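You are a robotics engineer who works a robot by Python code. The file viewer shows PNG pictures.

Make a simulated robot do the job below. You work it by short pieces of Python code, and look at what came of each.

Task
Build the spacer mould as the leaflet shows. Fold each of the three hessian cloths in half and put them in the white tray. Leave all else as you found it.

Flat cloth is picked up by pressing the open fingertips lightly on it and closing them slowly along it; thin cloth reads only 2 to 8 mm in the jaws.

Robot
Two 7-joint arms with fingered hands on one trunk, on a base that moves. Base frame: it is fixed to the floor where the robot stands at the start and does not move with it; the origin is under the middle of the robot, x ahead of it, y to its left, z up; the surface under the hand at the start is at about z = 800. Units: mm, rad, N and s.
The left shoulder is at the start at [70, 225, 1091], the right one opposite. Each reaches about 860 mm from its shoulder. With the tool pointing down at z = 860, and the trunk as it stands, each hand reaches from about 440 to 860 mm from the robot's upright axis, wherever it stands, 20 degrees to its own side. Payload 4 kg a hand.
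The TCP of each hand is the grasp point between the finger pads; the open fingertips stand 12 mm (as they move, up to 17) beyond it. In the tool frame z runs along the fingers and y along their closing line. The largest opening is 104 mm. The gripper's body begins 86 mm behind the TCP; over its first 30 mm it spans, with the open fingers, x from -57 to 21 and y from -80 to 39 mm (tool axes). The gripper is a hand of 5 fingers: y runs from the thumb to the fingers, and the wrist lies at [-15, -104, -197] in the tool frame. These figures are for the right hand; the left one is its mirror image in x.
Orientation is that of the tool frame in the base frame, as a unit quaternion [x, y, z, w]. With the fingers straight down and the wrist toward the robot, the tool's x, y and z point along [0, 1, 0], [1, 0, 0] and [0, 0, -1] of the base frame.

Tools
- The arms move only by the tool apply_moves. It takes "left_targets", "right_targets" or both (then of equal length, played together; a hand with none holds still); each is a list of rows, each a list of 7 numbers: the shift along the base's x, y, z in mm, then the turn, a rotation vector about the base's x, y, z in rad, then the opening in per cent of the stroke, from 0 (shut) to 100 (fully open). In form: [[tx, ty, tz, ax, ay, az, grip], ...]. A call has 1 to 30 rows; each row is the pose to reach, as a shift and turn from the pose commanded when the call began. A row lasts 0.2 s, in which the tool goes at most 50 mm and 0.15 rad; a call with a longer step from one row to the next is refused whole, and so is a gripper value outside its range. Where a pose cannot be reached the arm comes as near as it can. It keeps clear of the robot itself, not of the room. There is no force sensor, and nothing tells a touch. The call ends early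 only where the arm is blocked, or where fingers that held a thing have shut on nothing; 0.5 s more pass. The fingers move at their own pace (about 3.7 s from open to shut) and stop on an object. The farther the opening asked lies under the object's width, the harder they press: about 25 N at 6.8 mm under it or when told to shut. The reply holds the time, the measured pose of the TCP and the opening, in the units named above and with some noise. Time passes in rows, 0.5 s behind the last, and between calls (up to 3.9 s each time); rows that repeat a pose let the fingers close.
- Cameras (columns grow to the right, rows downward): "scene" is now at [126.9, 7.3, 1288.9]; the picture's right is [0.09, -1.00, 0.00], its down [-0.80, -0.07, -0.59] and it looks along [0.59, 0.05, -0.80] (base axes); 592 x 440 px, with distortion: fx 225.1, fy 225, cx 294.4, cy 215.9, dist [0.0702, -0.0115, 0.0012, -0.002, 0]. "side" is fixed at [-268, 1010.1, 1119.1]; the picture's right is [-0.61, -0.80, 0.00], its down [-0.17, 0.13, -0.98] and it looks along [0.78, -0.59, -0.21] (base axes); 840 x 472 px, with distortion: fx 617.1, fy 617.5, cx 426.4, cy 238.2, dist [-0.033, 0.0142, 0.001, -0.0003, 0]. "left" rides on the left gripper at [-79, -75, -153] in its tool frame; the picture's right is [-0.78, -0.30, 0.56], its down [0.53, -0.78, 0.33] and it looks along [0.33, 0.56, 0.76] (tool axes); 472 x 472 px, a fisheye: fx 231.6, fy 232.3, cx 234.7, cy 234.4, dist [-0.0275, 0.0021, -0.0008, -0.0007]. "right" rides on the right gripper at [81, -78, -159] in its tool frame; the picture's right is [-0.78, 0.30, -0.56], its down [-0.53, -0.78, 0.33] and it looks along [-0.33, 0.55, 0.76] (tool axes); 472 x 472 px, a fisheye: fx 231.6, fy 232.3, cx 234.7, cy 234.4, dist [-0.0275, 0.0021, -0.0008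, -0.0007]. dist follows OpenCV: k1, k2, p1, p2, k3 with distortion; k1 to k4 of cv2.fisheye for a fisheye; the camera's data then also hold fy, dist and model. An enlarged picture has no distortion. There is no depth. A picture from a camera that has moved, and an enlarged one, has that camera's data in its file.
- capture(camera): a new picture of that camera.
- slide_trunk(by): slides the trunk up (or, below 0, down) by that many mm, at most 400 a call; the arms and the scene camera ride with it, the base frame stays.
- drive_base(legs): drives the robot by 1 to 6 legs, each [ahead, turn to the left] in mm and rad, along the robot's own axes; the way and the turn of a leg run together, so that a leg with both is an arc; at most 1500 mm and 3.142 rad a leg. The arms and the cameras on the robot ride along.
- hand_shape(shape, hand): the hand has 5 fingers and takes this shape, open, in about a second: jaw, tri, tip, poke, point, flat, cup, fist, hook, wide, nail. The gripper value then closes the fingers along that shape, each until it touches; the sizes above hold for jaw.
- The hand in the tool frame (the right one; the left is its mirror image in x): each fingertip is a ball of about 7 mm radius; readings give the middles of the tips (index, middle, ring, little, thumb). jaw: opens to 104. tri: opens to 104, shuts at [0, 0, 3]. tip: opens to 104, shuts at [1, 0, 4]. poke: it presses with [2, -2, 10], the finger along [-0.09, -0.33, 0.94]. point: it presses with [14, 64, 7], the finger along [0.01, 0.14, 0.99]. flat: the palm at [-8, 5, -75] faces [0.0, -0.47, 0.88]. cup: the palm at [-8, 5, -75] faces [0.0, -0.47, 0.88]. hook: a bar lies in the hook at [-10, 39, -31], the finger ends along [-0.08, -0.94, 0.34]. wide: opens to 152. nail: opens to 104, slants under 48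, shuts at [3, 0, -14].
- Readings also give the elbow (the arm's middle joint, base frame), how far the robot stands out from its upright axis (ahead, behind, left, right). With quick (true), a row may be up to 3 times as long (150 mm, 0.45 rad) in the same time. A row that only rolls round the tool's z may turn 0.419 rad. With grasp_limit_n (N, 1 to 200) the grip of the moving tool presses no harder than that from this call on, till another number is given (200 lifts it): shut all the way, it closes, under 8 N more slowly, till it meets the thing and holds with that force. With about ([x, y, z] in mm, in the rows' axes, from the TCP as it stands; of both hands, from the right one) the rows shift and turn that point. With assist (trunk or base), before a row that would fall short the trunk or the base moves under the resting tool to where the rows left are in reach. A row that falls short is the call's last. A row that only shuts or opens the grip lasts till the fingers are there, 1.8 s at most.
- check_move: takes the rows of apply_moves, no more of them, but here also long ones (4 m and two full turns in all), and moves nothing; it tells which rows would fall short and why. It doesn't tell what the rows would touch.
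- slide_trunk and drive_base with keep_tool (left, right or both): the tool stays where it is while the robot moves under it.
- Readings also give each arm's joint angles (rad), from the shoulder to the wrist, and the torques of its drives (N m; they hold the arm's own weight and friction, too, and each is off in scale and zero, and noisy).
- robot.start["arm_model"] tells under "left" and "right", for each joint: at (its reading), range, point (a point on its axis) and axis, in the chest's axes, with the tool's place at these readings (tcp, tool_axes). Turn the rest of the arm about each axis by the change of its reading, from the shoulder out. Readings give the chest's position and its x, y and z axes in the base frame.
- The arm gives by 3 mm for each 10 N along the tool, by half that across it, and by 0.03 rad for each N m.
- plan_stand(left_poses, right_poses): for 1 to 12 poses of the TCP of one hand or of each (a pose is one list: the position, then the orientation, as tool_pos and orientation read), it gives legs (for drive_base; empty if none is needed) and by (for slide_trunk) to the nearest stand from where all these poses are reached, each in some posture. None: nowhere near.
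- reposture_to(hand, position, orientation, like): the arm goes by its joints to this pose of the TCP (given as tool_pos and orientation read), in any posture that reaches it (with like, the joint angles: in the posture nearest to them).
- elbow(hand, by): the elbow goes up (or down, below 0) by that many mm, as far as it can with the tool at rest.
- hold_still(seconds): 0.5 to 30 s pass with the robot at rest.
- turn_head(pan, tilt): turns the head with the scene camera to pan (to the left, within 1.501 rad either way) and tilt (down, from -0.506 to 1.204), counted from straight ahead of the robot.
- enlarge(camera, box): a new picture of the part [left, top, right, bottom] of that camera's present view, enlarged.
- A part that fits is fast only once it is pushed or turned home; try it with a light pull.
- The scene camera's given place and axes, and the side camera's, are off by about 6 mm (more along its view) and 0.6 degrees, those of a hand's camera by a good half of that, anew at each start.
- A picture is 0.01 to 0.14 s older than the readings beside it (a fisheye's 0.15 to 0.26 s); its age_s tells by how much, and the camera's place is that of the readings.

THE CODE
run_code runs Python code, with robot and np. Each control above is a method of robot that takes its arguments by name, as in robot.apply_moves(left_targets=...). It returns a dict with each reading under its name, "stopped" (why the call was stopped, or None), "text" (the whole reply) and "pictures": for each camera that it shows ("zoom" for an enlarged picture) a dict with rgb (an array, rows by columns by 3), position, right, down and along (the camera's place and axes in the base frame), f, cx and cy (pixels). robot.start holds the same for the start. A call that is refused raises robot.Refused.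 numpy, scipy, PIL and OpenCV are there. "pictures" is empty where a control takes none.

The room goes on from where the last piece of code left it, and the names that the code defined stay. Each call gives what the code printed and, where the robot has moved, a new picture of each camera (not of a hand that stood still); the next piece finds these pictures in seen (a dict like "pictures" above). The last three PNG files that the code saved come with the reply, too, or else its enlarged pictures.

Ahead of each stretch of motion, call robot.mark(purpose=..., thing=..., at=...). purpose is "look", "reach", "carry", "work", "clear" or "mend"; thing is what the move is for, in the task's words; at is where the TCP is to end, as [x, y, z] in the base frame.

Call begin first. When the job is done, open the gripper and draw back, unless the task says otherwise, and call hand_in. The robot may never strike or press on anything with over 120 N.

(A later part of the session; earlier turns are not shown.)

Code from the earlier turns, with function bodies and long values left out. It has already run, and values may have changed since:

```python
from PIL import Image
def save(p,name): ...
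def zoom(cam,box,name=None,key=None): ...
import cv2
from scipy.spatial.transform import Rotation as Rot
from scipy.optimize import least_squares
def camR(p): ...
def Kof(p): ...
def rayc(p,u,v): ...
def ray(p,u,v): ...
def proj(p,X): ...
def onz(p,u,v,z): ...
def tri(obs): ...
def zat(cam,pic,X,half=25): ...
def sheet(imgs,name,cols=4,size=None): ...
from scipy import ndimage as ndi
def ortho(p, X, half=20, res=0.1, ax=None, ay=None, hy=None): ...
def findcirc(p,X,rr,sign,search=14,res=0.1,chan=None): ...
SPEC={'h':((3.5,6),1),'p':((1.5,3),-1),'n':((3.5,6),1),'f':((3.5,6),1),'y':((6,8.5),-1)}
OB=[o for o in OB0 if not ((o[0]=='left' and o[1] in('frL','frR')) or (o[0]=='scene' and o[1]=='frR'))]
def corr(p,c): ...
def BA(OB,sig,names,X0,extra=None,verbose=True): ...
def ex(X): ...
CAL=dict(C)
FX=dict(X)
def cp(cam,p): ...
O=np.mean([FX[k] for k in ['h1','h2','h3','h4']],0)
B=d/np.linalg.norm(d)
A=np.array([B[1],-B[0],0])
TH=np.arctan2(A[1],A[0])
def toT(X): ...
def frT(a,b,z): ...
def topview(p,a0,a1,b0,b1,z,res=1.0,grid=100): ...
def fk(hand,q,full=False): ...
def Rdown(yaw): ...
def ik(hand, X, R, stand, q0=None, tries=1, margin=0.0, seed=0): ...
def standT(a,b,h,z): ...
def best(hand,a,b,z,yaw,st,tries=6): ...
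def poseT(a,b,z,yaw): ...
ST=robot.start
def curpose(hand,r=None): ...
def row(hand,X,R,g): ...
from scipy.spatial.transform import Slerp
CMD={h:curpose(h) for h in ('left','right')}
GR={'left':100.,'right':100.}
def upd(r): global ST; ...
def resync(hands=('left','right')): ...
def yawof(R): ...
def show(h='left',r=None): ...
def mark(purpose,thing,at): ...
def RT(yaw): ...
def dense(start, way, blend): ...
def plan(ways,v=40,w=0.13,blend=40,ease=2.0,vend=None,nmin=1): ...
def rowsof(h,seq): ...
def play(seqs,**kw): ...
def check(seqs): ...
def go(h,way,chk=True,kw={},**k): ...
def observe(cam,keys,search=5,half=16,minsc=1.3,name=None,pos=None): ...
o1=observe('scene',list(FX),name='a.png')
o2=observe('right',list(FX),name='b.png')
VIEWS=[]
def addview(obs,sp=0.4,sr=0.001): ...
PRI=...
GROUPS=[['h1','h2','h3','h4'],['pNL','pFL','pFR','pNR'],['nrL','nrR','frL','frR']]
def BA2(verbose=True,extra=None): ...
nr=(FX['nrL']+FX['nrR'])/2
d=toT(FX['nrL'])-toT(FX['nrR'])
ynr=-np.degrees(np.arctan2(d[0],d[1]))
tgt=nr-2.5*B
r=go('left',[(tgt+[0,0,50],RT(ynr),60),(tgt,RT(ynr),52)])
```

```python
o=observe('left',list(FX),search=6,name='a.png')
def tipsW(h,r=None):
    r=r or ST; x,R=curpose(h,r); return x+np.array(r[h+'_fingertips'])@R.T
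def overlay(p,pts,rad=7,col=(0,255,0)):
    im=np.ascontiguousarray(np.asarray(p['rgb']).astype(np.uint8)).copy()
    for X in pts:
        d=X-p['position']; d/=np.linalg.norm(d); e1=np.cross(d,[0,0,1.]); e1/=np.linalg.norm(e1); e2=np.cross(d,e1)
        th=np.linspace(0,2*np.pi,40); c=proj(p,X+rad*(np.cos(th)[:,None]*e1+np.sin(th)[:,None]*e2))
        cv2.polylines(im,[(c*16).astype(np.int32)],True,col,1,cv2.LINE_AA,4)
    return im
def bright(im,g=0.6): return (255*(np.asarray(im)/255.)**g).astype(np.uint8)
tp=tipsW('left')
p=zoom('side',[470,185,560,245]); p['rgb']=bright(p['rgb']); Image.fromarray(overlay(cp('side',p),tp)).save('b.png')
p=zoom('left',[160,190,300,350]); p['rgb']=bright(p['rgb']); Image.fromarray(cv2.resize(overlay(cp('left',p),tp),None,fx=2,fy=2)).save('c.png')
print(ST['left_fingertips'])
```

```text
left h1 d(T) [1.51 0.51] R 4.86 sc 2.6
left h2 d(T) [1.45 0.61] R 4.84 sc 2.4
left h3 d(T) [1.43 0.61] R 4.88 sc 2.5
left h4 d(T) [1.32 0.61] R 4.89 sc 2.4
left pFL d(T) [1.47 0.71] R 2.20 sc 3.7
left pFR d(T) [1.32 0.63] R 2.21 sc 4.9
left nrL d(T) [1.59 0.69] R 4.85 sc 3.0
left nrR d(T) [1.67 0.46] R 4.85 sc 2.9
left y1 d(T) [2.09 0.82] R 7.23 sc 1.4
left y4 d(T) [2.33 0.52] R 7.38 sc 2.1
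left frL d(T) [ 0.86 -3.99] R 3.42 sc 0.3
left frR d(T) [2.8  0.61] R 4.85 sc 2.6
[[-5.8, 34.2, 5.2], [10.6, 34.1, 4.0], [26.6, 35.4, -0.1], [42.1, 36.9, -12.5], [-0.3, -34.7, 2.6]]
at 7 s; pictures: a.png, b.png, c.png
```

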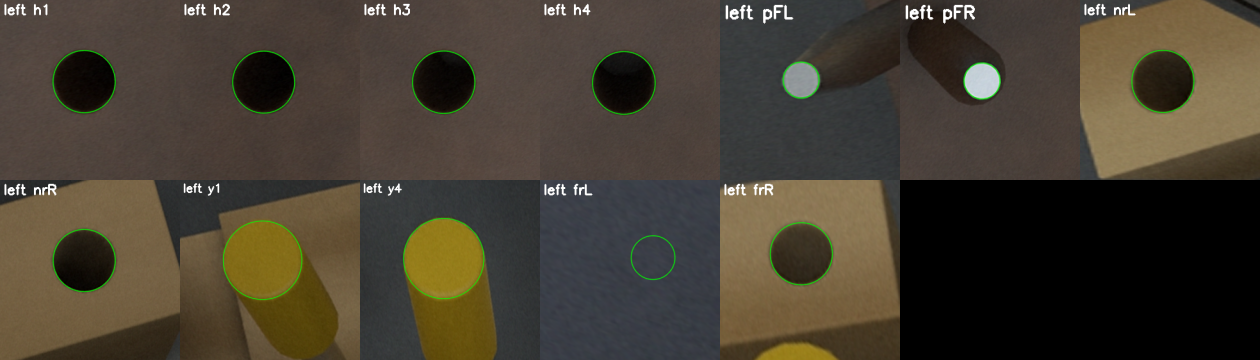

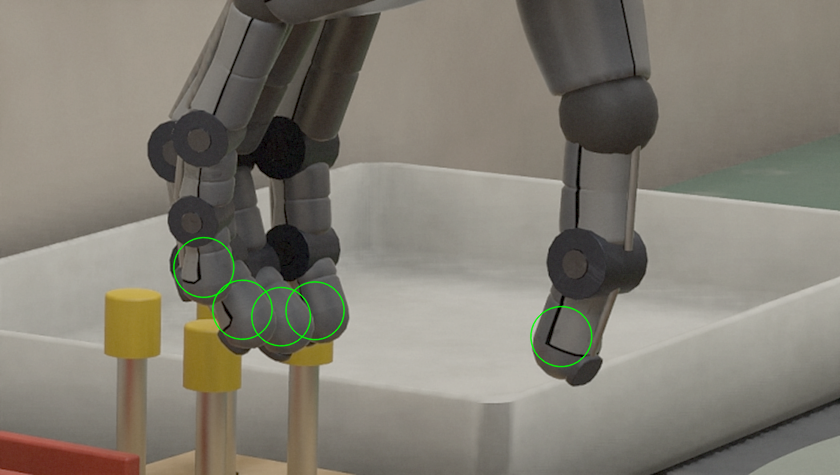

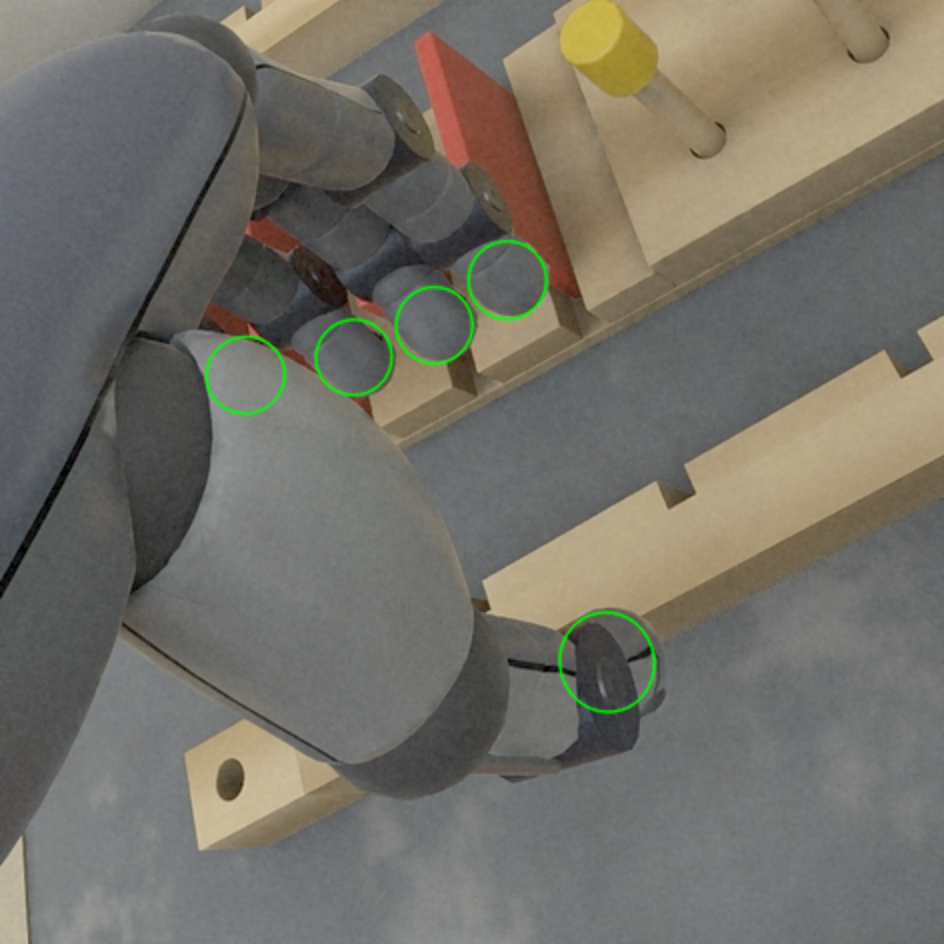

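```python
addview(o)
ps=zoom('side',[470,185,560,245]); pl=zoom('left',[160,190,300,350])
TIPOBS=[('side',ps,(563,347),tp[4]),('side',ps,(318,316),tp[0]),('side',ps,(283,322),tp[1]),('left',pl,(505/2,278/2),tp[0]),('left',pl,(431/2,322/2),tp[1]),('left',pl,(352/2,354/2),tp[2]),('left',pl,(611/2,659/2),tp[4])]
def extip(P,Cc):
    r=[]
    for c,p,uv,X in TIPOBS:
        o_,d=ray(corr(p,Cc[c]),*uv); r+=list(np.cross(X-o_,d)/1.2)
    return r
V=BA2(extra=extip)
print(np.array(extip(None,CAL)).reshape(-1,3)*1.2)
```

```text
scene [ 0.9   0.72 11.63] [ 0.46 -0.5   0.28] sd [1.13 0.88 1.12] [0.06 0.07 0.08]
side [ 2.73 -2.46 -4.02] [ 0.41  0.44 -0.17] sd [2.09 1.34 1.98] [0.06 0.1  0.08]
left [ -1.46   1.38 -14.91] [-0.03 -0.16  0.24] sd [0.58 0.62 0.83] [0.08 0.07 0.09]
right [ 1.36 -1.61 10.62] [0.17 0.06 0.07] sd [0.96 0.8  0.98] [0.08 0.08 0.09]
frL [404.53 185.82 824.78] sd [0.81 0.69 0.68]
frR [373.21 -88.13 824.77] sd [0.75 0.7  0.68]
h1 [  3.96  79.97 823.66] sd [0.67 0.71 0.68]
h2 [  4.14  24.   823.66] sd [0.68 0.71 0.68]
h3 [  4.21 -31.91 823.65] sd [0.69 0.71 0.68]
h4 [  4.37 -87.88 823.68] sd [0.72 0.73 0.68]
nrL [171.76 112.79 824.74] sd [0.64 0.62 0.67]
nrR [ 174.23 -162.97  824.75] sd [0.72 0.68 0.67]
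pFL [ 40.83 134.06 855.71] sd [0.66 0.69 0.67]
pFR [  41.46 -141.8   855.71] sd [0.73 0.72 0.67]
pNL [-33.14 133.85 855.71] sd [0.69 0.76 0.68]
pNR [ -32.41 -141.93  855.72] sd [0.78 0.78 0.68]
y1 [253.7  -64.64 877.52] sd [0.66 0.63 0.66]
y4 [ 290.15 -129.81  877.57] sd [0.71 0.67 0.67]
cost 15.691888982873923 n 345
 view scene [-0.   -0.04  0.02] [-0.   -0.   -0.01]
 view left [-0.34 -0.15  0.01] [-0.06  0.01  0.04]
 view right [ 0.26 -0.04 -0.03] [ 0.02 -0.01  0.01]
 view scene [ 0.01  0.04 -0.01] [ 0.01 -0.    0.01]
 view right [-0.23  0.01  0.06] [-0.01  0.02 -0.01]
 view left [ 0.15  0.17 -0.04] [ 0.05 -0.01 -0.03]
[[ 0.82  0.81 -0.14]
 [-0.04  0.06 -0.35]
 [ 0.01  0.04 -0.12]
 [ 0.49 -0.15  0.17]
 [ 0.72 -0.33  0.13]
 [ 0.57 -0.24  0.09]
 [-0.63  0.28  0.06]]
at 7 s; pictures: 140_zoom.png, 141_zoom.png
```

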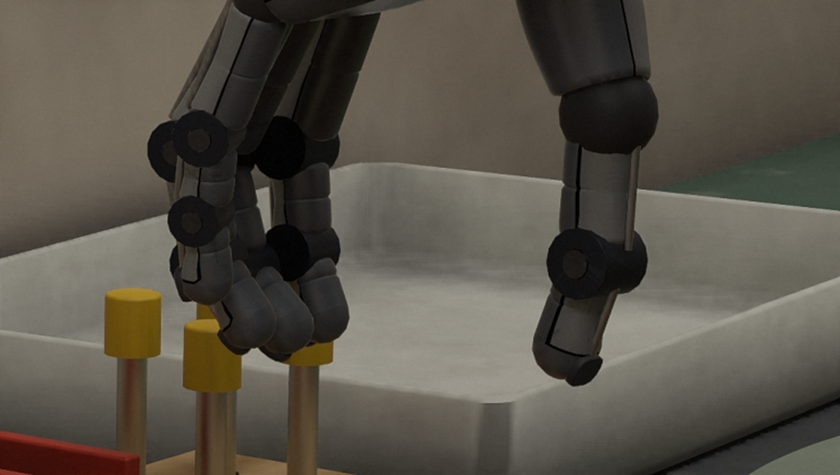

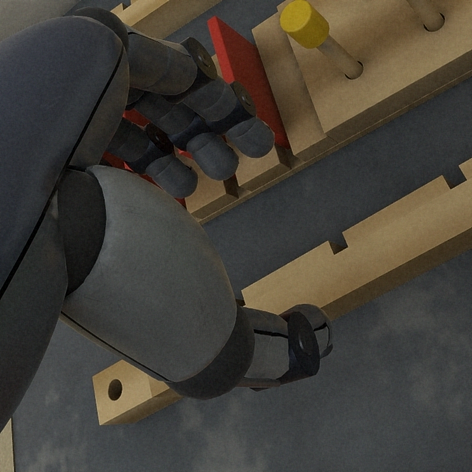

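```python
def setframe():
    global O,A,B,TH
    O=np.mean([FX[k] for k in ['h1','h2','h3','h4']],0)
    d=(FX['pNL']+FX['pFL']-FX['pNR']-FX['pFR']); d[2]=0; B=d/np.linalg.norm(d); A=np.array([B[1],-B[0],0]); TH=np.arctan2(A[1],A[0]); print(O,np.degrees(TH))
setframe()
nr=(FX['nrL']+FX['nrR'])/2; d=toT(FX['nrL'])-toT(FX['nrR']); ynr=-np.degrees(np.arctan2(d[0],d[1])); print(toT(nr),ynr)
tgt=nr-2.0*B+0.5*A; tgt[2]=819.0
mark('reach','near rail of the spacer mould',tgt)
r=go('left',[(tgt+[0,0,30],RT(ynr),42),(tgt,RT(ynr),42)],v=22)
def grip(h,g,**kw):
    r=play({h:[(CMD[h][0],CMD[h][1],g)]},**kw); show(h); print(r[h+'_fingertips']); return r
r=grip('left',15,grasp_limit_n=20)
```

```text
[365.01 174.24 823.66] 16.048854257739467
[168.77 -21.55 824.74] 0.3721061036648141
6 rows: every row is in reach
left t 8.5 stop None T [169.16 -24.67 820.1 ] yaw 0.21 err [-0.11 -1.11  1.1 ] [-0.02  0.16 -0.16] w 44.6 q [ 0.17  0.24 -0.41  1.58 -0.14 -1.15  0.76] elb [142.0, 297.0, 1017.0] chest [0.3, 0.1, 1331.5]
left t 9.8 stop None T [168.97 -23.88 819.6 ] yaw 0.21 err [-0.3  -0.33  0.6 ] [ 0.07  0.09 -0.16] w 14.3 q [ 0.17  0.25 -0.41  1.58 -0.14 -1.14  0.76] elb [141.0, 298.0, 1017.0] chest [0.2, 0.2, 1331.5]
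[[-5.7, 14.9, 4.2], [10.3, 15.0, 4.5], [26.7, 16.0, 0.1], [42.5, 16.7, -12.2], [-0.7, -15.2, 2.9]]
at 10 s; pictures: scene, left, side
```

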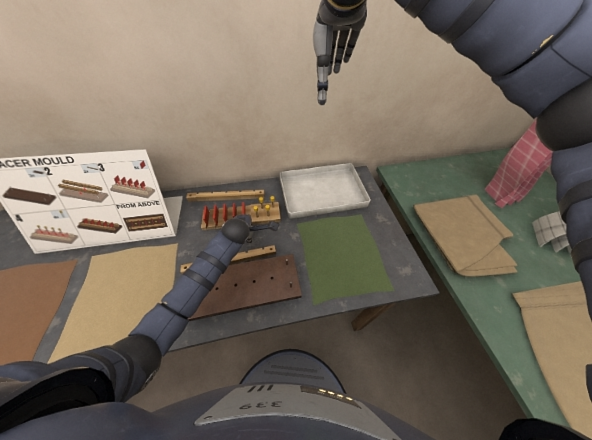

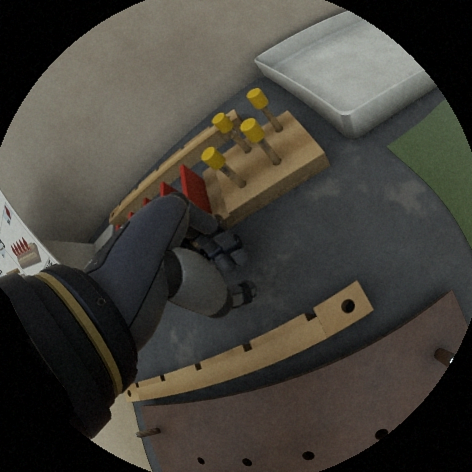

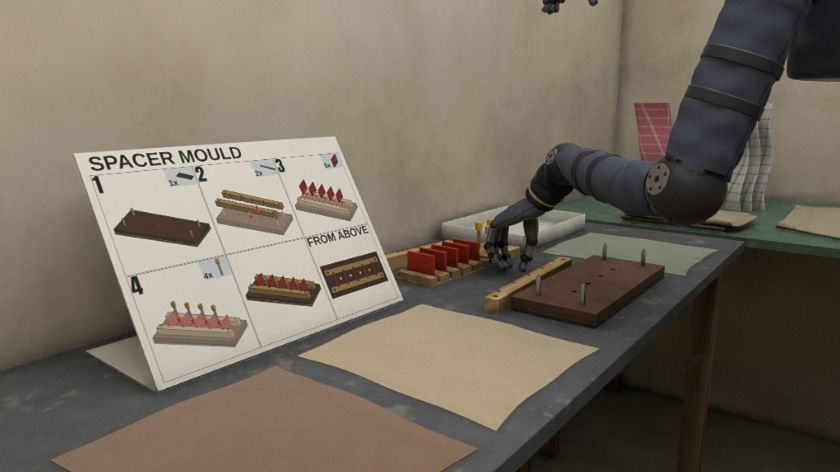

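```python
pl=cp('left',robot.capture(camera='left')['pictures']['left'])
g={'nrR':onz(pl,348,306,824.75),'nrL':onz(pl,130,393,824.75)}
print({k:toT(v) for k,v in g.items()})
ps=zoom('side',[470,235,600,330],'a.png')
p=zoom('scene',[165,215,315,325],key='tmp'); Image.fromarray(topview(cp('scene',p),-90,220,-200,200,824.75,0.4,50)).save('b.png')
o=observe('left',['nrR','nrL'],search=10,pos=g,name='c.png')
o2=observe('left',['h1','h2','h3','h4','y1','y4','pFL'],search=5)
o3=observe('scene',['nrR','nrL'],search=10,pos=g)
o4=observe('scene',['h1','h2','h3','h4','y1','y4','pNL','pNR','pFR','frL','frR'],search=5)
```

```text
{'nrR': array([101.7 , -94.29, 824.75]), 'nrL': array([ 88.95, 179.19, 824.75])}
left nrR d(T) [-0.13  0.05] R 4.83 sc 3.0
left nrL d(T) [-0.45  2.07] R 4.86 sc 2.9
left h1 d(T) [ 0.3  -0.05] R 4.86 sc 2.5
left h2 d(T) [ 0.23 -0.05] R 4.85 sc 2.5
left h3 d(T) [ 0.22 -0.04] R 4.83 sc 2.4
left y1 d(T) [ 0.81 -0.19] R 7.43 sc 2.0
left y4 d(T) [ 0.88 -0.44] R 7.45 sc 2.0
left pFL d(T) [ 0.32 -0.03] R 1.98 sc 1.4
scene nrR d(T) [-0.16  0.32] R 4.85 sc 3.2
scene nrL d(T) [-0.7  2.2] R 4.85 sc 3.2
scene h1 d(T) [ 0.1 -0. ] R 4.80 sc 2.7
scene h2 d(T) [0.13 0.03] R 4.81 sc 2.3
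scene h3 d(T) [0.21 0.07] R 4.82 sc 2.3
scene h4 d(T) [ 0.06 -0.  ] R 4.82 sc 2.4
scene y1 d(T) [ 0.13 -0.07] R 7.22 sc 1.7
scene y4 d(T) [ 0.06 -0.08] R 7.31 sc 2.1
scene pNL d(T) [-0.76 -1.27] R 1.37 sc 0.3
scene pNR d(T) [0.15 0.02] R 2.19 sc 3.6
scene pFR d(T) [ 0.18 -0.05] R 2.20 sc 3.2
scene frL d(T) [0.17 0.  ] R 4.85 sc 2.5
scene frR d(T) [ 0.12 -0.02] R 4.87 sc 2.7
at 10 s; pictures: a.png, b.png, c.png
```

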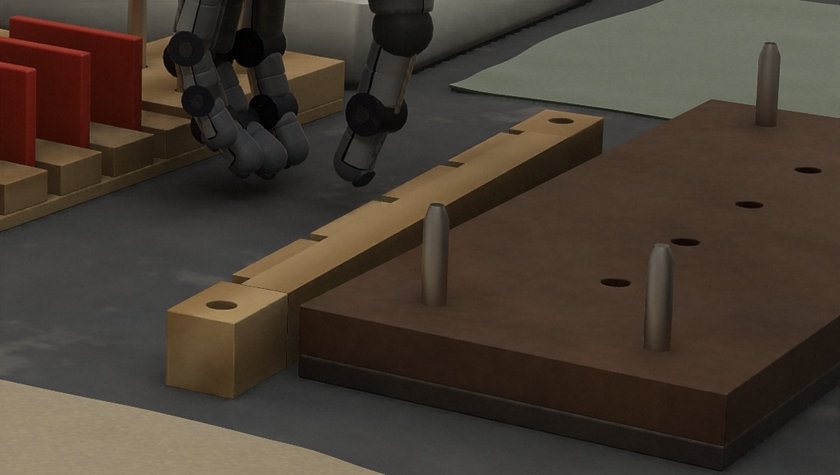

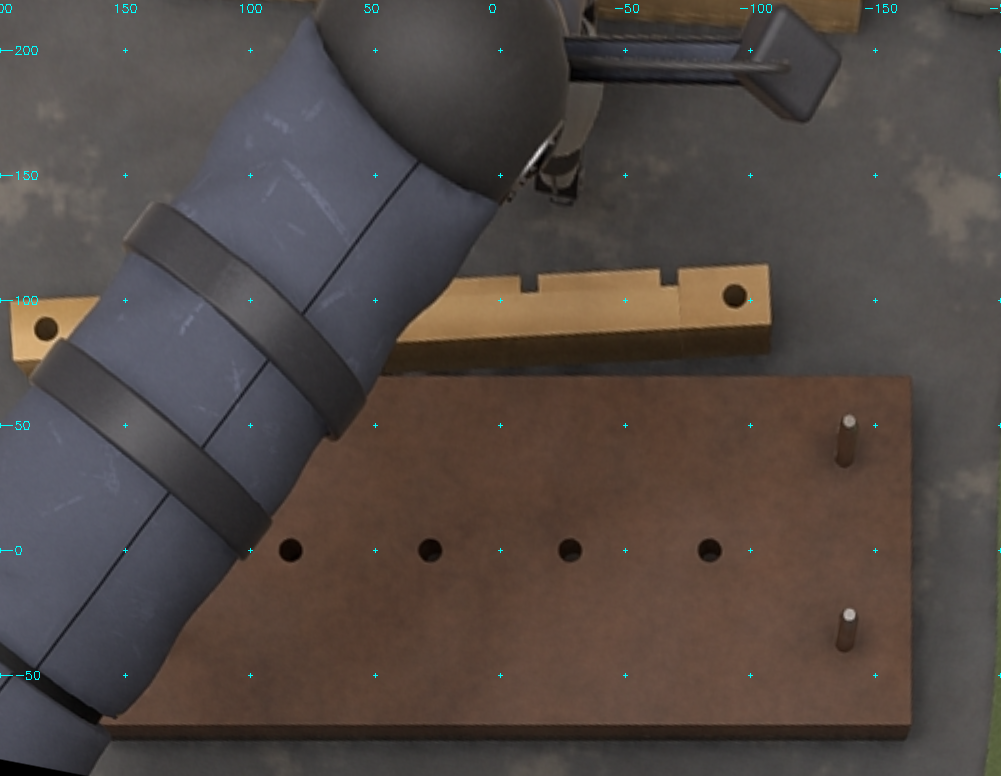

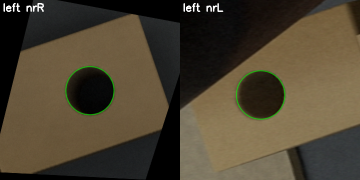

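```python
for ob in o2: pass
addview(o2); addview(o4,.2,.0005)
RL=frT(88.4,181.3,824.75); RR=frT(101.55,-94.1,824.75)
nr=(RL+RR)/2; d=toT(RL)-toT(RR); ynr=-np.degrees(np.arctan2(d[0],d[1])); print(toT(nr),ynr)
tgt=frT(106.0,43.0,832.0)
mark('mend','near rail of the spacer mould',frT(126,43,819))
r=go('left',[(frT(169,-20,856),RT(0.5),30),(frT(106,43,856),RT(ynr),42),(tgt,RT(ynr),42)],v=28,blend=22)
print(r['left_fingertips'], toT(tipsW('left')[4]))
tp=tipsW('left')
p=zat('side',cp('side',seen['side']),tp[4],25); p['rgb']=bright(p['rgb']); Image.fromarray(overlay(cp('side',p),tp)).save('a.png')
pl=cp('left',r['pictures']['left']) if 'left' in r['pictures'] else cp('left',robot.capture(camera='left')['pictures']['left'])
p=zat('left',pl,tp[4],45); p['rgb']=bright(p['rgb']); Image.fromarray(overlay(cp('left',p),tp)).save('b.png')
```

```text
[ 94.97  43.6  824.75] 2.733724340533987
7 rows: every row is in reach
left t 11.6 stop None T [106.01  43.03 832.6 ] yaw 2.50 err [0.01 0.03 0.6 ] [ 0.09 -0.07 -0.23] w 42.4 q [-0.09  0.38 -0.32  1.87 -0.12 -1.18  0.8 ] elb [62.0, 342.0, 1022.0] chest [0.5, 0.1, 1331.5]
[[-6.3, 27.8, 4.0], [11.4, 29.2, 4.1], [26.9, 29.3, 0.3], [42.4, 31.2, -12.4], [0.3, -29.3, 3.5]] [ 76.73  42.05 829.05]
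at 12 s; pictures: scene, left, side, a.png, b.png
```

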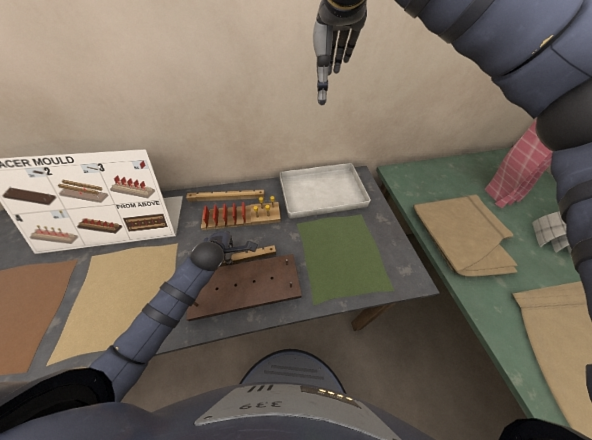

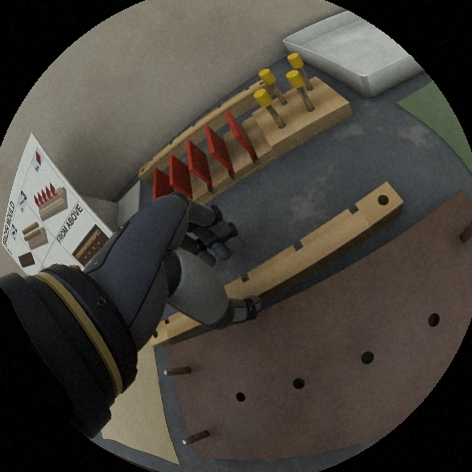

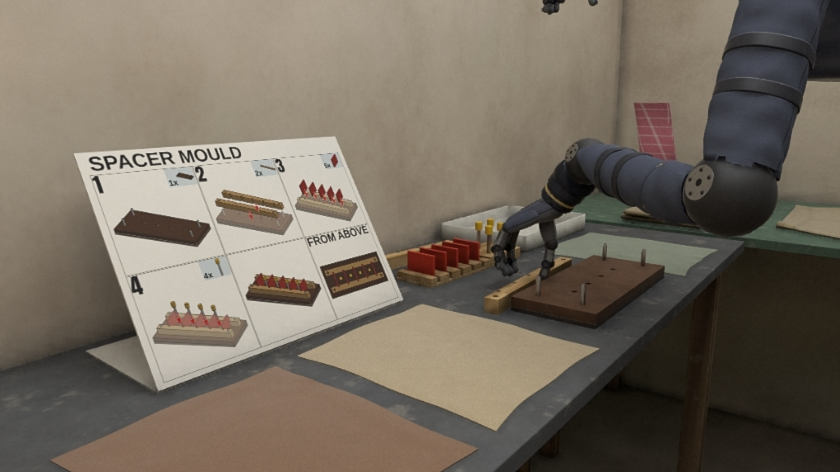

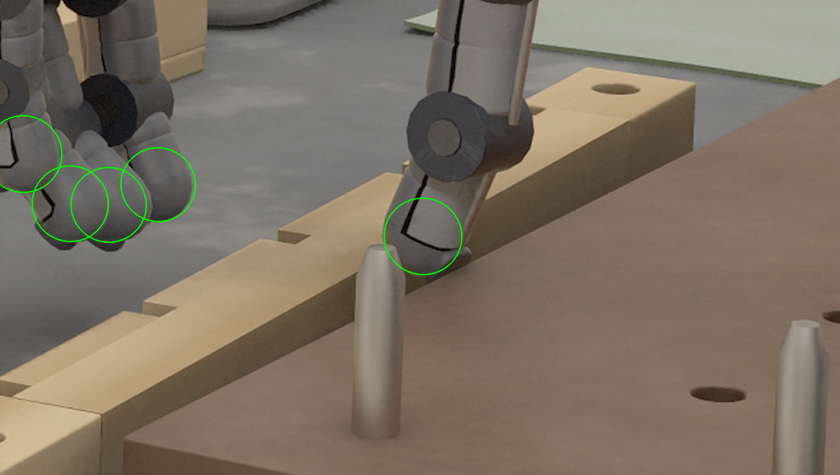

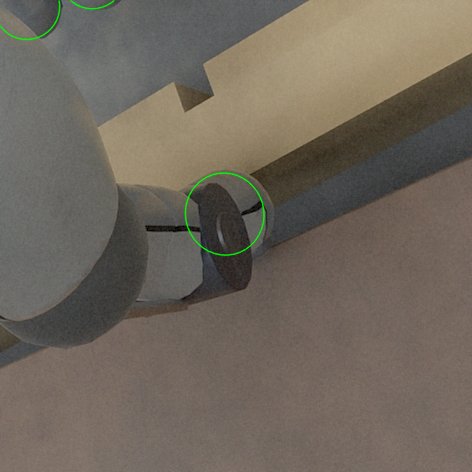

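```python
o=observe('left',['h1','h2','h3','h4','y1','y4','pFL','pNL'],search=4); addview(o)
r=go('left',[(frT(111,43,827.5),RT(ynr),42),(frT(124,43,818.5),RT(ynr),42)],v=6,blend=4,ease=1)
pl=cp('left',robot.capture(camera='left')['pictures']['left'])
g={'nrR':frT(118,-94,824.75),'nrL':frT(107,181,824.75)}
o=observe('left',['nrR','nrL'],search=12,pos=g,name='c.png')
```

```text
left h1 d(T) [ 0.74 -2.03] R 4.80 sc 2.6
left h2 d(T) [ 0.64 -1.2 ] R 4.78 sc 2.5
left h3 d(T) [ 0.6  -0.47] R 4.86 sc 2.2
left h4 d(T) [0.45 0.26] R 4.83 sc 2.3
left y1 d(T) [-3.8  -0.31] R 7.34 sc 2.2
left y4 d(T) [-4.19  0.74] R 7.24 sc 1.7
left pFL d(T) [ 0.22 -3.35] R 2.15 sc 3.1
left pNL d(T) [ 1.52 -3.34] R 2.17 sc 3.3
5 rows: every row is in reach
left t 13.0 stop None T [123.06  42.6  819.7 ] yaw 2.50 err [-0.94 -0.4   1.2 ] [ 0.    0.   -0.23] w 43.5 q [-0.04  0.37 -0.33  1.78 -0.11 -1.14  0.79] elb [76.0, 338.0, 1021.0] chest [0.1, 0.2, 1331.5]
left nrR d(T) [3.37 0.09] R 4.84 sc 2.9
left nrL d(T) [-11.27   3.92] R 3.47 sc 0.8
at 13 s; pictures: scene, left, side, c.png
```

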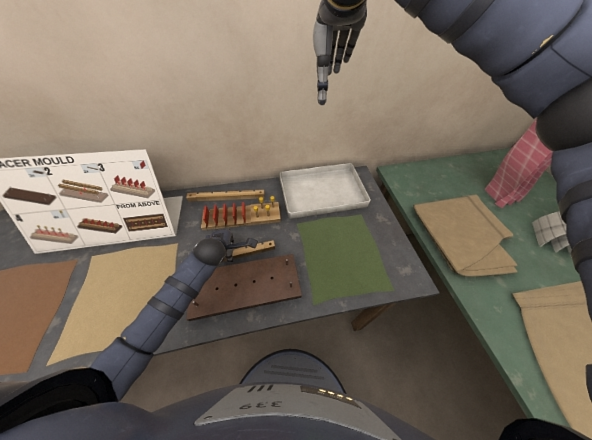

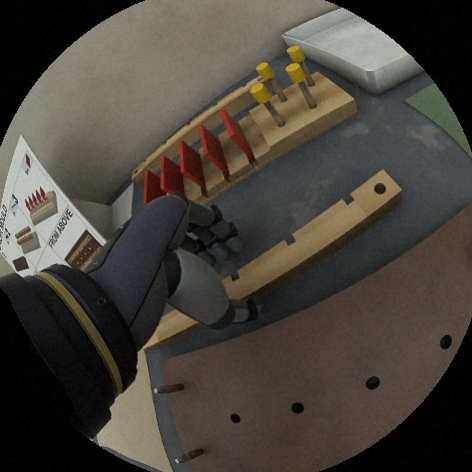

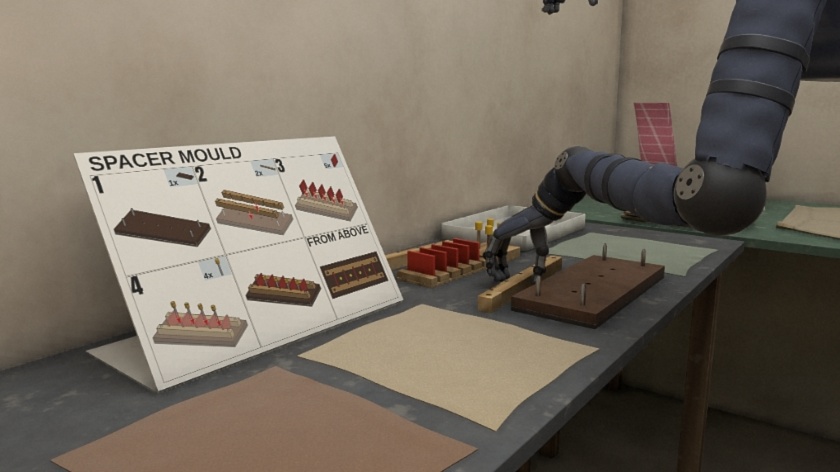

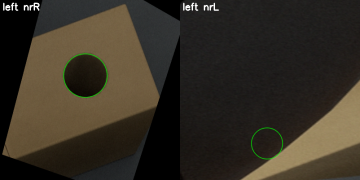

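```python
VIEWS.pop()
def campose_fit(obs):
    # extra rigid correction of the camera (in base axes) that best fits the known features
    cam=obs[0][0]; rays=[ray(cp(cam,o[2]),*o[3]) for o in obs]
    def res(x):
        Rm=Rot.from_rotvec(x[3:]).as_matrix(); r=[]
        for (o_,d),ob in zip(rays,obs):
            v=FX[ob[1]]-(o_+x[:3]); r+=list(np.cross(v,Rm@d)/np.hypot(0.08,3e-4*np.linalg.norm(v)))
        return np.r_[r,x[:3]/3,x[3:]/.01]
    o=least_squares(res,np.zeros(6)); x=o.x
    print('cam shift T',np.array([x[:3]@A,x[:3]@B,x[2]]),'rot',np.degrees([x[3:]@A,x[3:]@B,x[5]]),'cost %.1f'%o.cost); return x
mark('reach','near rail of the spacer mould',CMD['left'][0])
r=grip('left',14,grasp_limit_n=20)
o=observe('left',['h1','h2','h3','h4','y1','y4','pFL','pNL'],search=5); campose_fit(o)
p=zoom('side',[460,235,590,330],'a.png')
p=zoom('left',[190,160,420,350],'b.png')
```

```text
left t 14.5 stop None T [123.61  43.06 819.8 ] yaw 2.50 err [-0.39  0.06  1.3 ] [ 0.03 -0.16 -0.23] w 23.2 q [-0.04  0.37 -0.33  1.78 -0.11 -1.13  0.79] elb [76.0, 339.0, 1021.0] chest [0.1, 0.3, 1331.5]
[[-5.9, 17.8, 3.5], [10.7, 16.1, 2.6], [27.9, 16.3, 0.2], [41.8, 15.3, -12.4], [-0.9, -16.0, 1.9]]
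left h1 d(T) [0.57 0.19] R 4.87 sc 2.6
left h2 d(T) [0.51 0.14] R 4.85 sc 2.4
left h3 d(T) [0.46 0.01] R 4.93 sc 2.3
left h4 d(T) [ 0.4  -0.11] R 4.87 sc 2.3
left y1 d(T) [ 1.68 -0.32] R 7.49 sc 1.8
left y4 d(T) [ 2.19 -0.84] R 7.59 sc 1.7
left pFL d(T) [0.62 0.37] R 2.20 sc 3.2
left pNL d(T) [0.58 0.34] R 2.19 sc 3.3
cam shift T [-0.35 -0.07 -0.41] rot [0.04 0.07 0.05] cost 0.3
at 15 s; pictures: scene, left, side, a.png, b.png
```

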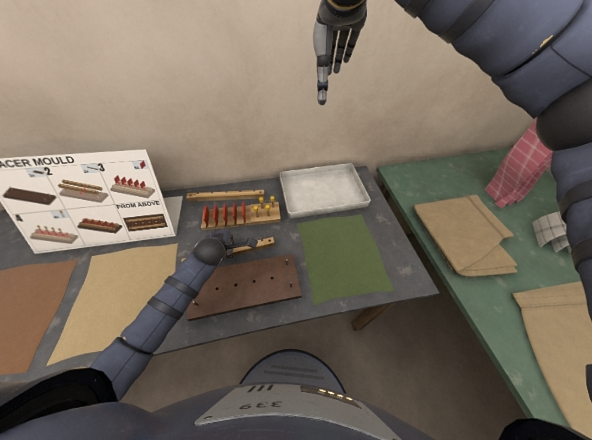

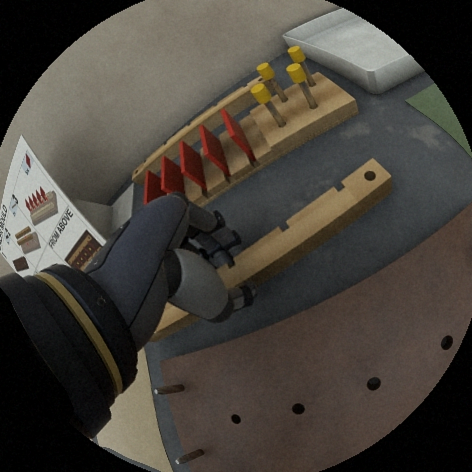

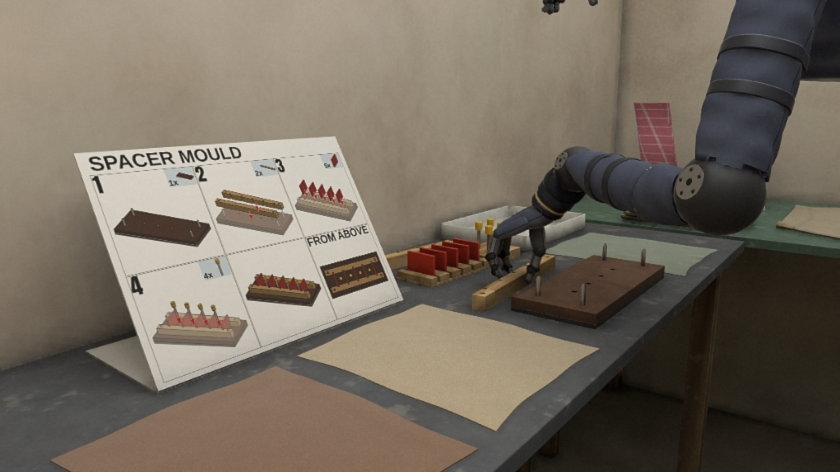

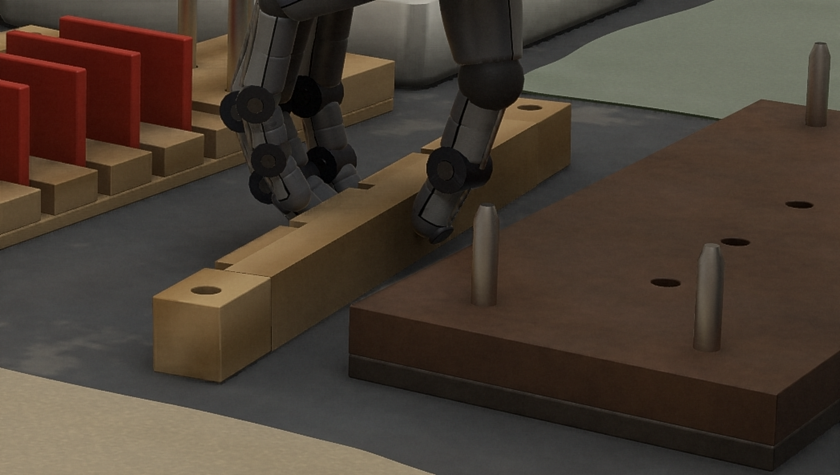

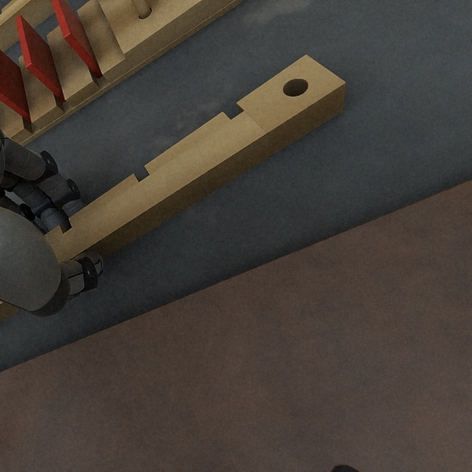

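```python
addview(o)
tgt=frT(-36.9,-0.5,887)
mark('carry','near rail of the spacer mould',frT(-36.9,-0.5,843))
r=go('left',[(frT(124,43,893),RT(ynr),14),(frT(-36.9,-0.5,895),RT(0),14),(tgt,RT(0),14)],v=30,blend=[30,4])
print(r['left_fingertips'])
```

```text
10 rows: every row is in reach
left t 16.9 stop None T [-37.39  -1.15 887.8 ] yaw -0.04 err [-0.49 -0.65  0.8 ] [ 0.05 -0.32 -0.04] w 21.9 q [-0.36  0.35 -0.52  2.29 -0.41 -1.4   0.9 ] elb [-24.0, 328.0, 1032.0] chest [0.3, 0.4, 1331.5]
[[-5.9, 17.8, 3.5], [10.7, 16.1, 2.6], [27.5, 17.6, -0.5], [41.7, 14.6, -11.9], [-0.9, -16.0, 1.9]]
at 17 s; pictures: scene, left, side
```

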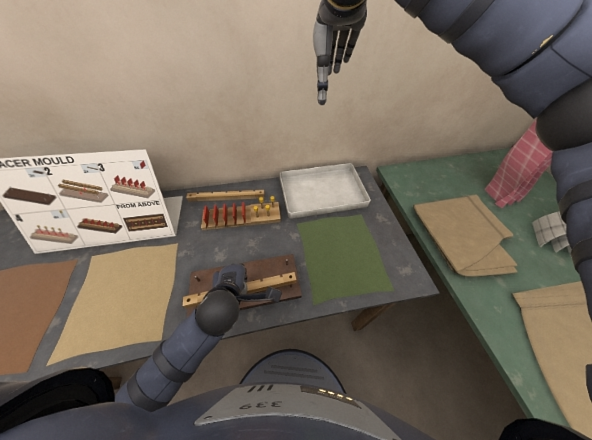

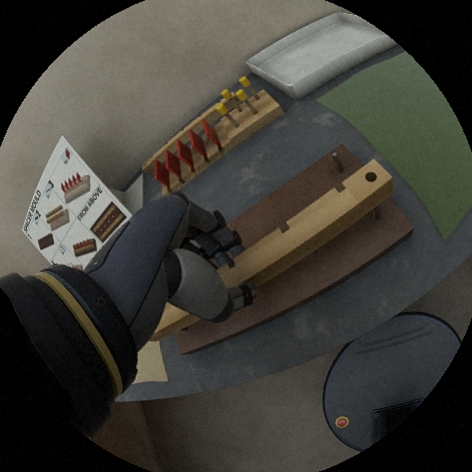

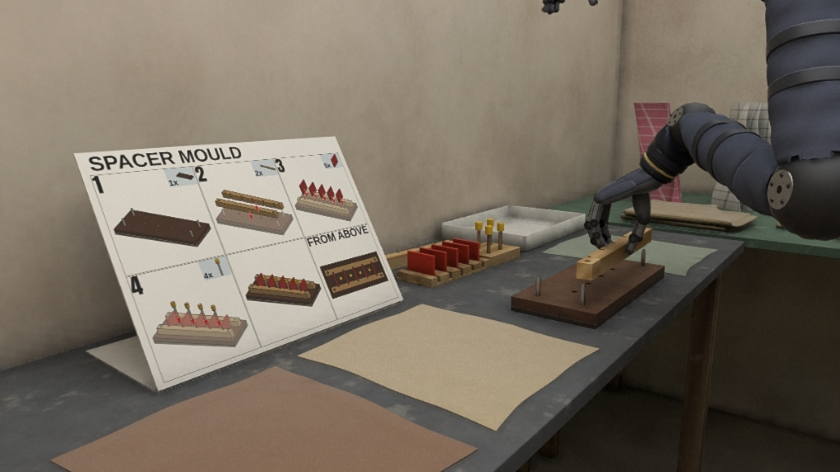

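```python
def boxedges(lo,hi):
    E=[]; lo=np.array(lo,float); hi=np.array(hi,float)
    for k in range(3):
        i,j=[x for x in range(3) if x!=k]
        for si in(0,1):
            for sj in(0,1):
                p=lo.copy(); p[i]=(lo,hi)[si][i]; p[j]=(lo,hi)[sj][j]; q=p.copy(); q[k]=hi[k]
                n1=np.zeros(3); n1[i]=2*si-1; n2=np.zeros(3); n2[j]=2*sj-1; E.append((p,q,n1,n2))
    return E
def samples(E,step=2.0,trim=1.5,rad=0.0):
    out=[]
    for p,q,n1,n2 in E:
        L=np.linalg.norm(q-p); t=(q-p)/L
        for s in np.linspace(trim,L-trim,max(2,int((L-2*trim)/step)+1)): out.append(np.r_[p+t*s,t,n1,n2,rad])
    return np.array(out)
def circsamples(c,r,n=28):
    out=[]
    for th in np.linspace(0,2*np.pi,n,endpoint=False):
        e=np.array([np.cos(th),np.sin(th),0]); out.append(np.r_[np.array(c)+r*e,-e[1],e[0],0,0,0,1,-e,0])
    return np.array(out)
# rail frame: x across (slots at +x), y along, z up, origin in the middle of the bottom face
PH=137.9; SL=np.array([2,1,0,-1,-2])*55.95
m=samples(boxedges([-12,-151.8,0],[12,151.8,24.1]))
m=m[~((m[:,0]>11)&(np.abs(m[:,1][:,None]-SL).min(1)<5))]
RAILM=np.r_[m,circsamples([0,PH,24.1],4.83),circsamples([0,-PH,24.1],4.83)]
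def iswood(c): return (c[:,0]>1.25*c[:,2])&(c[:,1]>0.62*c[:,0])&(c[:,0]>25)
def isred(c): return (c[:,0]>1.9*c[:,1])&(c[:,0]>25)
def edgefit(pics,M,X,R,wins=(3,1.5,.7,.5),test=None,prior=None,name=None,crease=True,cols=3,size=None,quiet=False):
    ims=[np.stack([ndi.gaussian_filter(np.sqrt(np.asarray(p['rgb'],float)[...,k])*16,1.0) for k in range(3)],-1) for p in pics]
    X=np.array(X,float); R=np.array(R); X0,R0=X.copy(),R.copy()
    for win in wins:
        con=[];dbg=[]
        for p,im in zip(pics,ims):
            P=X+M[:,:3]@R.T; t=M[:,3:6]@R.T; n1=M[:,6:9]@R.T; n2=M[:,9:12]@R.T; rad=M[:,12]
            d=P-p['position']; L=np.linalg.norm(d,axis=1); d/=L[:,None]
            f1=(n1*d).sum(1)<0; f2=(n2*d).sum(1)<0
            e=np.cross(t,d); en=np.linalg.norm(e,axis=1); e/=en[:,None]+1e-9; e*=np.sign(((n1+n2)*e).sum(1)+1e-9)[:,None]
            sil=f1^f2; ok=(sil|(f1&f2&crease&(rad==0)))&(en>0.25)&(d@np.array(p['along'])>0.2)
            Pe=P+e*rad[:,None]
            s=np.linspace(-win-.6,win+.6,int((2*win+1.2)/.06)+1)
            uv=proj(p,(Pe[:,None]+s[None,:,None]*e[:,None]).reshape(-1,3)).reshape(len(P),len(s),2)
            H,W=im.shape[:2]; ok&=((uv>1)&(uv<[W-2,H-2])).all((1,2))
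            if not ok.any(): dbg.append((np.zeros((0,2)),np.zeros((0,2)))); continue
            I=np.where(ok)[0]; c=np.stack([ndi.map_coordinates(im[...,k],[uv[I,:,1],uv[I,:,0]],order=1) for k in range(3)],-1)
            g=np.linalg.norm(np.gradient(c,axis=1),axis=2)/.06
            gw=g*np.exp(-(s/win)**2/2)*(np.abs(s)<=win); j=gw.argmax(1); ar=np.arange(len(I))
            good=(np.abs(s[j])<win-.07)&(g[ar,j]>12)
            if test is not None:
                ci=(c[ar,np.clip(j-9,0,None)]/16)**2; good&=test(ci)
            jj=np.clip(j[:,None]+np.arange(-5,6),0,len(s)-1); wg=np.clip(g[ar[:,None],jj]-.5*g[ar,j][:,None],0,None); sj=(wg*s[jj]).sum(1)/(wg.sum(1)+1e-9)
            I2=I[good]; Q=Pe[I2]+sj[good][:,None]*e[I2]
            con.append((I2,e[I2],(Q*e[I2]).sum(1)-rad[I2])); dbg.append((uv[I,len(s)//2],proj(p,Q).reshape(-1,2) if len(Q) else np.zeros((0,2))))
        I=np.concatenate([c[0] for c in con]); e=np.concatenate([c[1] for c in con]); q=np.concatenate([c[2] for c in con])
        def res(x):
            Rn=Rot.from_rotvec(x[3:]/100).as_matrix()@R; r=((X+x[:3]+M[I,:3]@Rn.T)*e).sum(1)-q
            pr=prior or (10,.2)
            return np.r_[r,.15*(X+x[:3]-X0)/pr[0],.15*Rot.from_matrix(Rn@R0.T).as_rotvec()/pr[1]]
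        o=least_squares(res,np.zeros(6),loss='cauchy',f_scale=max(.12,win/5)); X=X+o.x[:3]; R=Rot.from_rotvec(o.x[3:]/100).as_matrix()@R
    rr=o.fun[:len(I)]; k=0; st=[]
    for c in con: st.append('%d:%.2f'%(len(c[0]),np.median(np.abs(rr[k:k+len(c[0])])) if len(c[0]) else 0)); k+=len(c[0])
    if not quiet: print('fit',st)
    if name:
        vs=[]
        for p,(a,b) in zip(pics,dbg):
            v=np.ascontiguousarray(bright(p['rgb'],.75))
            for u in a: cv2.circle(v,(int(u[0]*16),int(u[1]*16)),16,(0,255,255),-1,cv2.LINE_AA,4)
            for u in b: cv2.circle(v,(int(u[0]*16),int(u[1]*16)),14,(0,255,0),-1,cv2.LINE_AA,4)
            vs.append(v)
        sheet(vs,name,cols=cols,size=size)
    return X,R
RTab=lambda yaw=0: Rot.from_rotvec([0,0,TH+np.radians(yaw)]).as_matrix()
def angT(R,yaw=0): return np.degrees(Rot.from_matrix(RTab().T@R@RTab(yaw).T@RTab()).as_rotvec())
def zooms(cams,Xs,mm=30):
    out=[]
    for cam in cams:
        pc=cp(cam,robot.capture(camera=cam)['pictures'][cam]); H,W=pc['rgb'].shape[:2]
        for X in Xs:
            u,v=proj(pc,X)
            if 10<u<W-10 and 10<v<H-10:
                p=zat(cam,pc,X,max(14,int(mm*pc['f']/np.linalg.norm(X-pc['position'])))); q=cp(cam,p); q['cam']=cam; q['raw']=p; out.append(q)
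    return out
x,Rt=curpose('left'); Xr=x+[0,0,-19.2]; Rr=RTab(0)
pics=zooms(['left','scene','side'],[Xr+Rr@[0,125,8],Xr+Rr@[0,-125,8]],mm=36)
Xr,Rr=edgefit(pics,RAILM,Xr,Rr,wins=(8,5,3,1.5,.7,.5),test=iswood,name='a.png',size=600)
print(toT(Xr),angT(Rr)); print('holes bottom',toT(Xr+Rr@[0,PH,0]),toT(Xr+Rr@[0,-PH,0])); print('pins',toT(FX['pNL']),toT(FX['pNR']))
```

```text
fit ['72:0.08', '144:0.10', '116:0.05', '157:0.08', '233:0.13', '162:0.12']
[-37.83  -0.32 868.63] [-0.23  1.49  1.76]
holes bottom [-42.07 137.52 868.13] [ -33.59 -138.15  869.13]
pins [-36.97 137.89 855.71] [ -36.92 -137.89  855.72]
at 17 s; pictures: a.png
```

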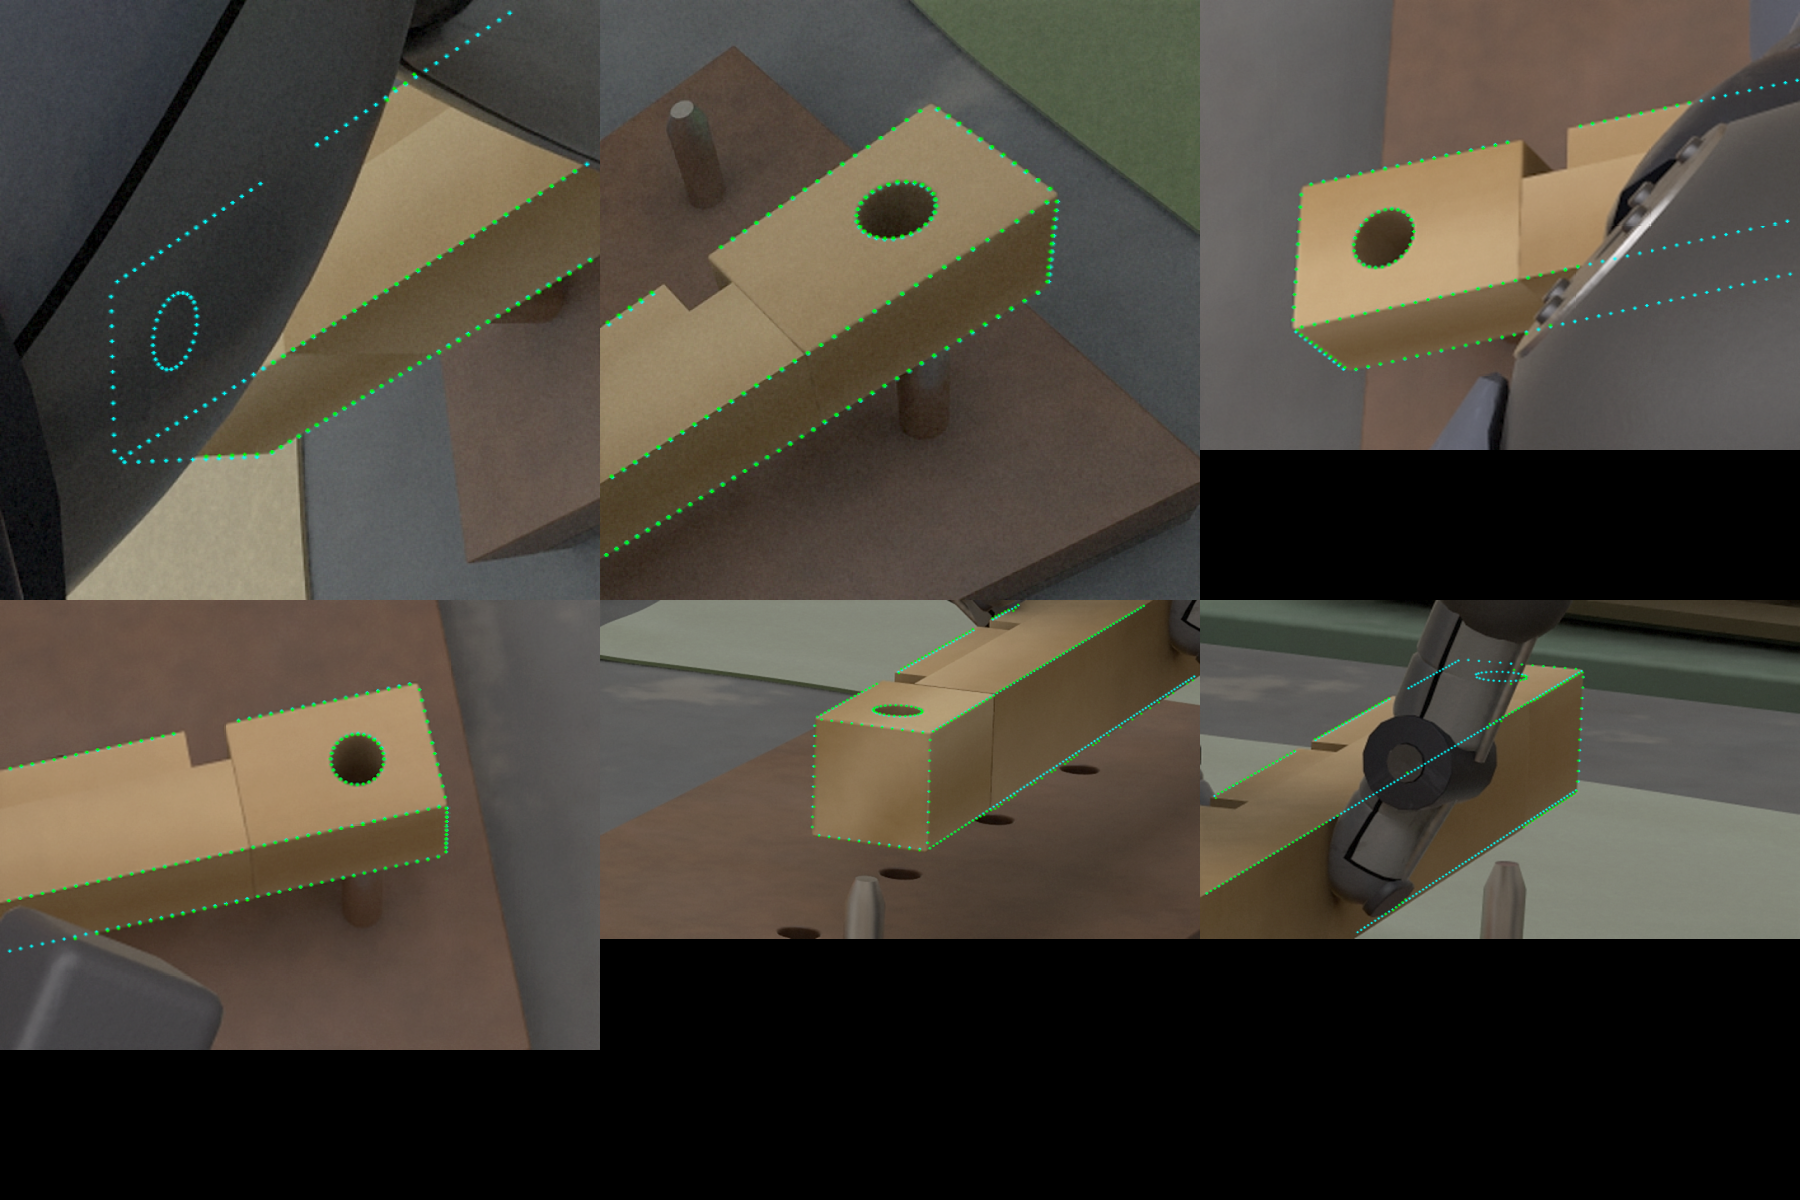

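```python
def setheld(X,R,h='left'):
    global HELD
    x,Rt=curpose(h); HELD=(Rt.T@(X-x),Rt.T@R)
def toolfor(X,R):
    Rt=R@HELD[1].T; return X-Rt@HELD[0],Rt
def heldnow(h='left'):
    x,Rt=curpose(h); return x+Rt@HELD[0],Rt@HELD[1]
def fitrail(name='a.png',wins=(3,1.5,.7,.5),yaw=0,cams=('left','scene','side'),start=None):
    Xr,Rr=start or heldnow()
    pics=zooms(cams,[Xr+Rr@[0,125,8],Xr+Rr@[0,-125,8]],mm=36)
    Xr,Rr=edgefit(pics,RAILM,Xr,Rr,wins=wins,test=iswood,name=name,size=420)
    print(toT(Xr),angT(Rr,yaw),'holes bottom',toT(Xr+Rr@[0,PH,0]),toT(Xr+Rr@[0,-PH,0])); return Xr,Rr
setheld(Xr,Rr); print(HELD[0])
x,R=toolfor(frT(-36.95,0,857.5),RTab(0))
r=go('left',[(x,R,14)],v=8,w=0.02,ease=1)
Xr,Rr=fitrail()
```

```text
[ 0.85 -0.55 19.17]
4 rows: every row is in reach
left t 18.1 stop None T [-36.98  -1.16 877.8 ] yaw -1.67 err [ 0.06 -0.25  1.13] [ 0.05 -0.    0.13] w 21.9 q [-0.38  0.36 -0.53  2.26 -0.43 -1.33  0.92] elb [-28.0, 333.0, 1035.0] chest [0.3, 0.2, 1331.5]
fit ['73:0.11', '141:0.15', '134:0.07', '165:0.08', '254:0.13', '169:0.14']
[-36.88  -0.26 858.45] [-0.45  0.12 -0.03] holes bottom [-36.81 137.63 857.36] [ -36.95 -138.16  859.54]
at 18 s; pictures: scene, left, side, a.png
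```

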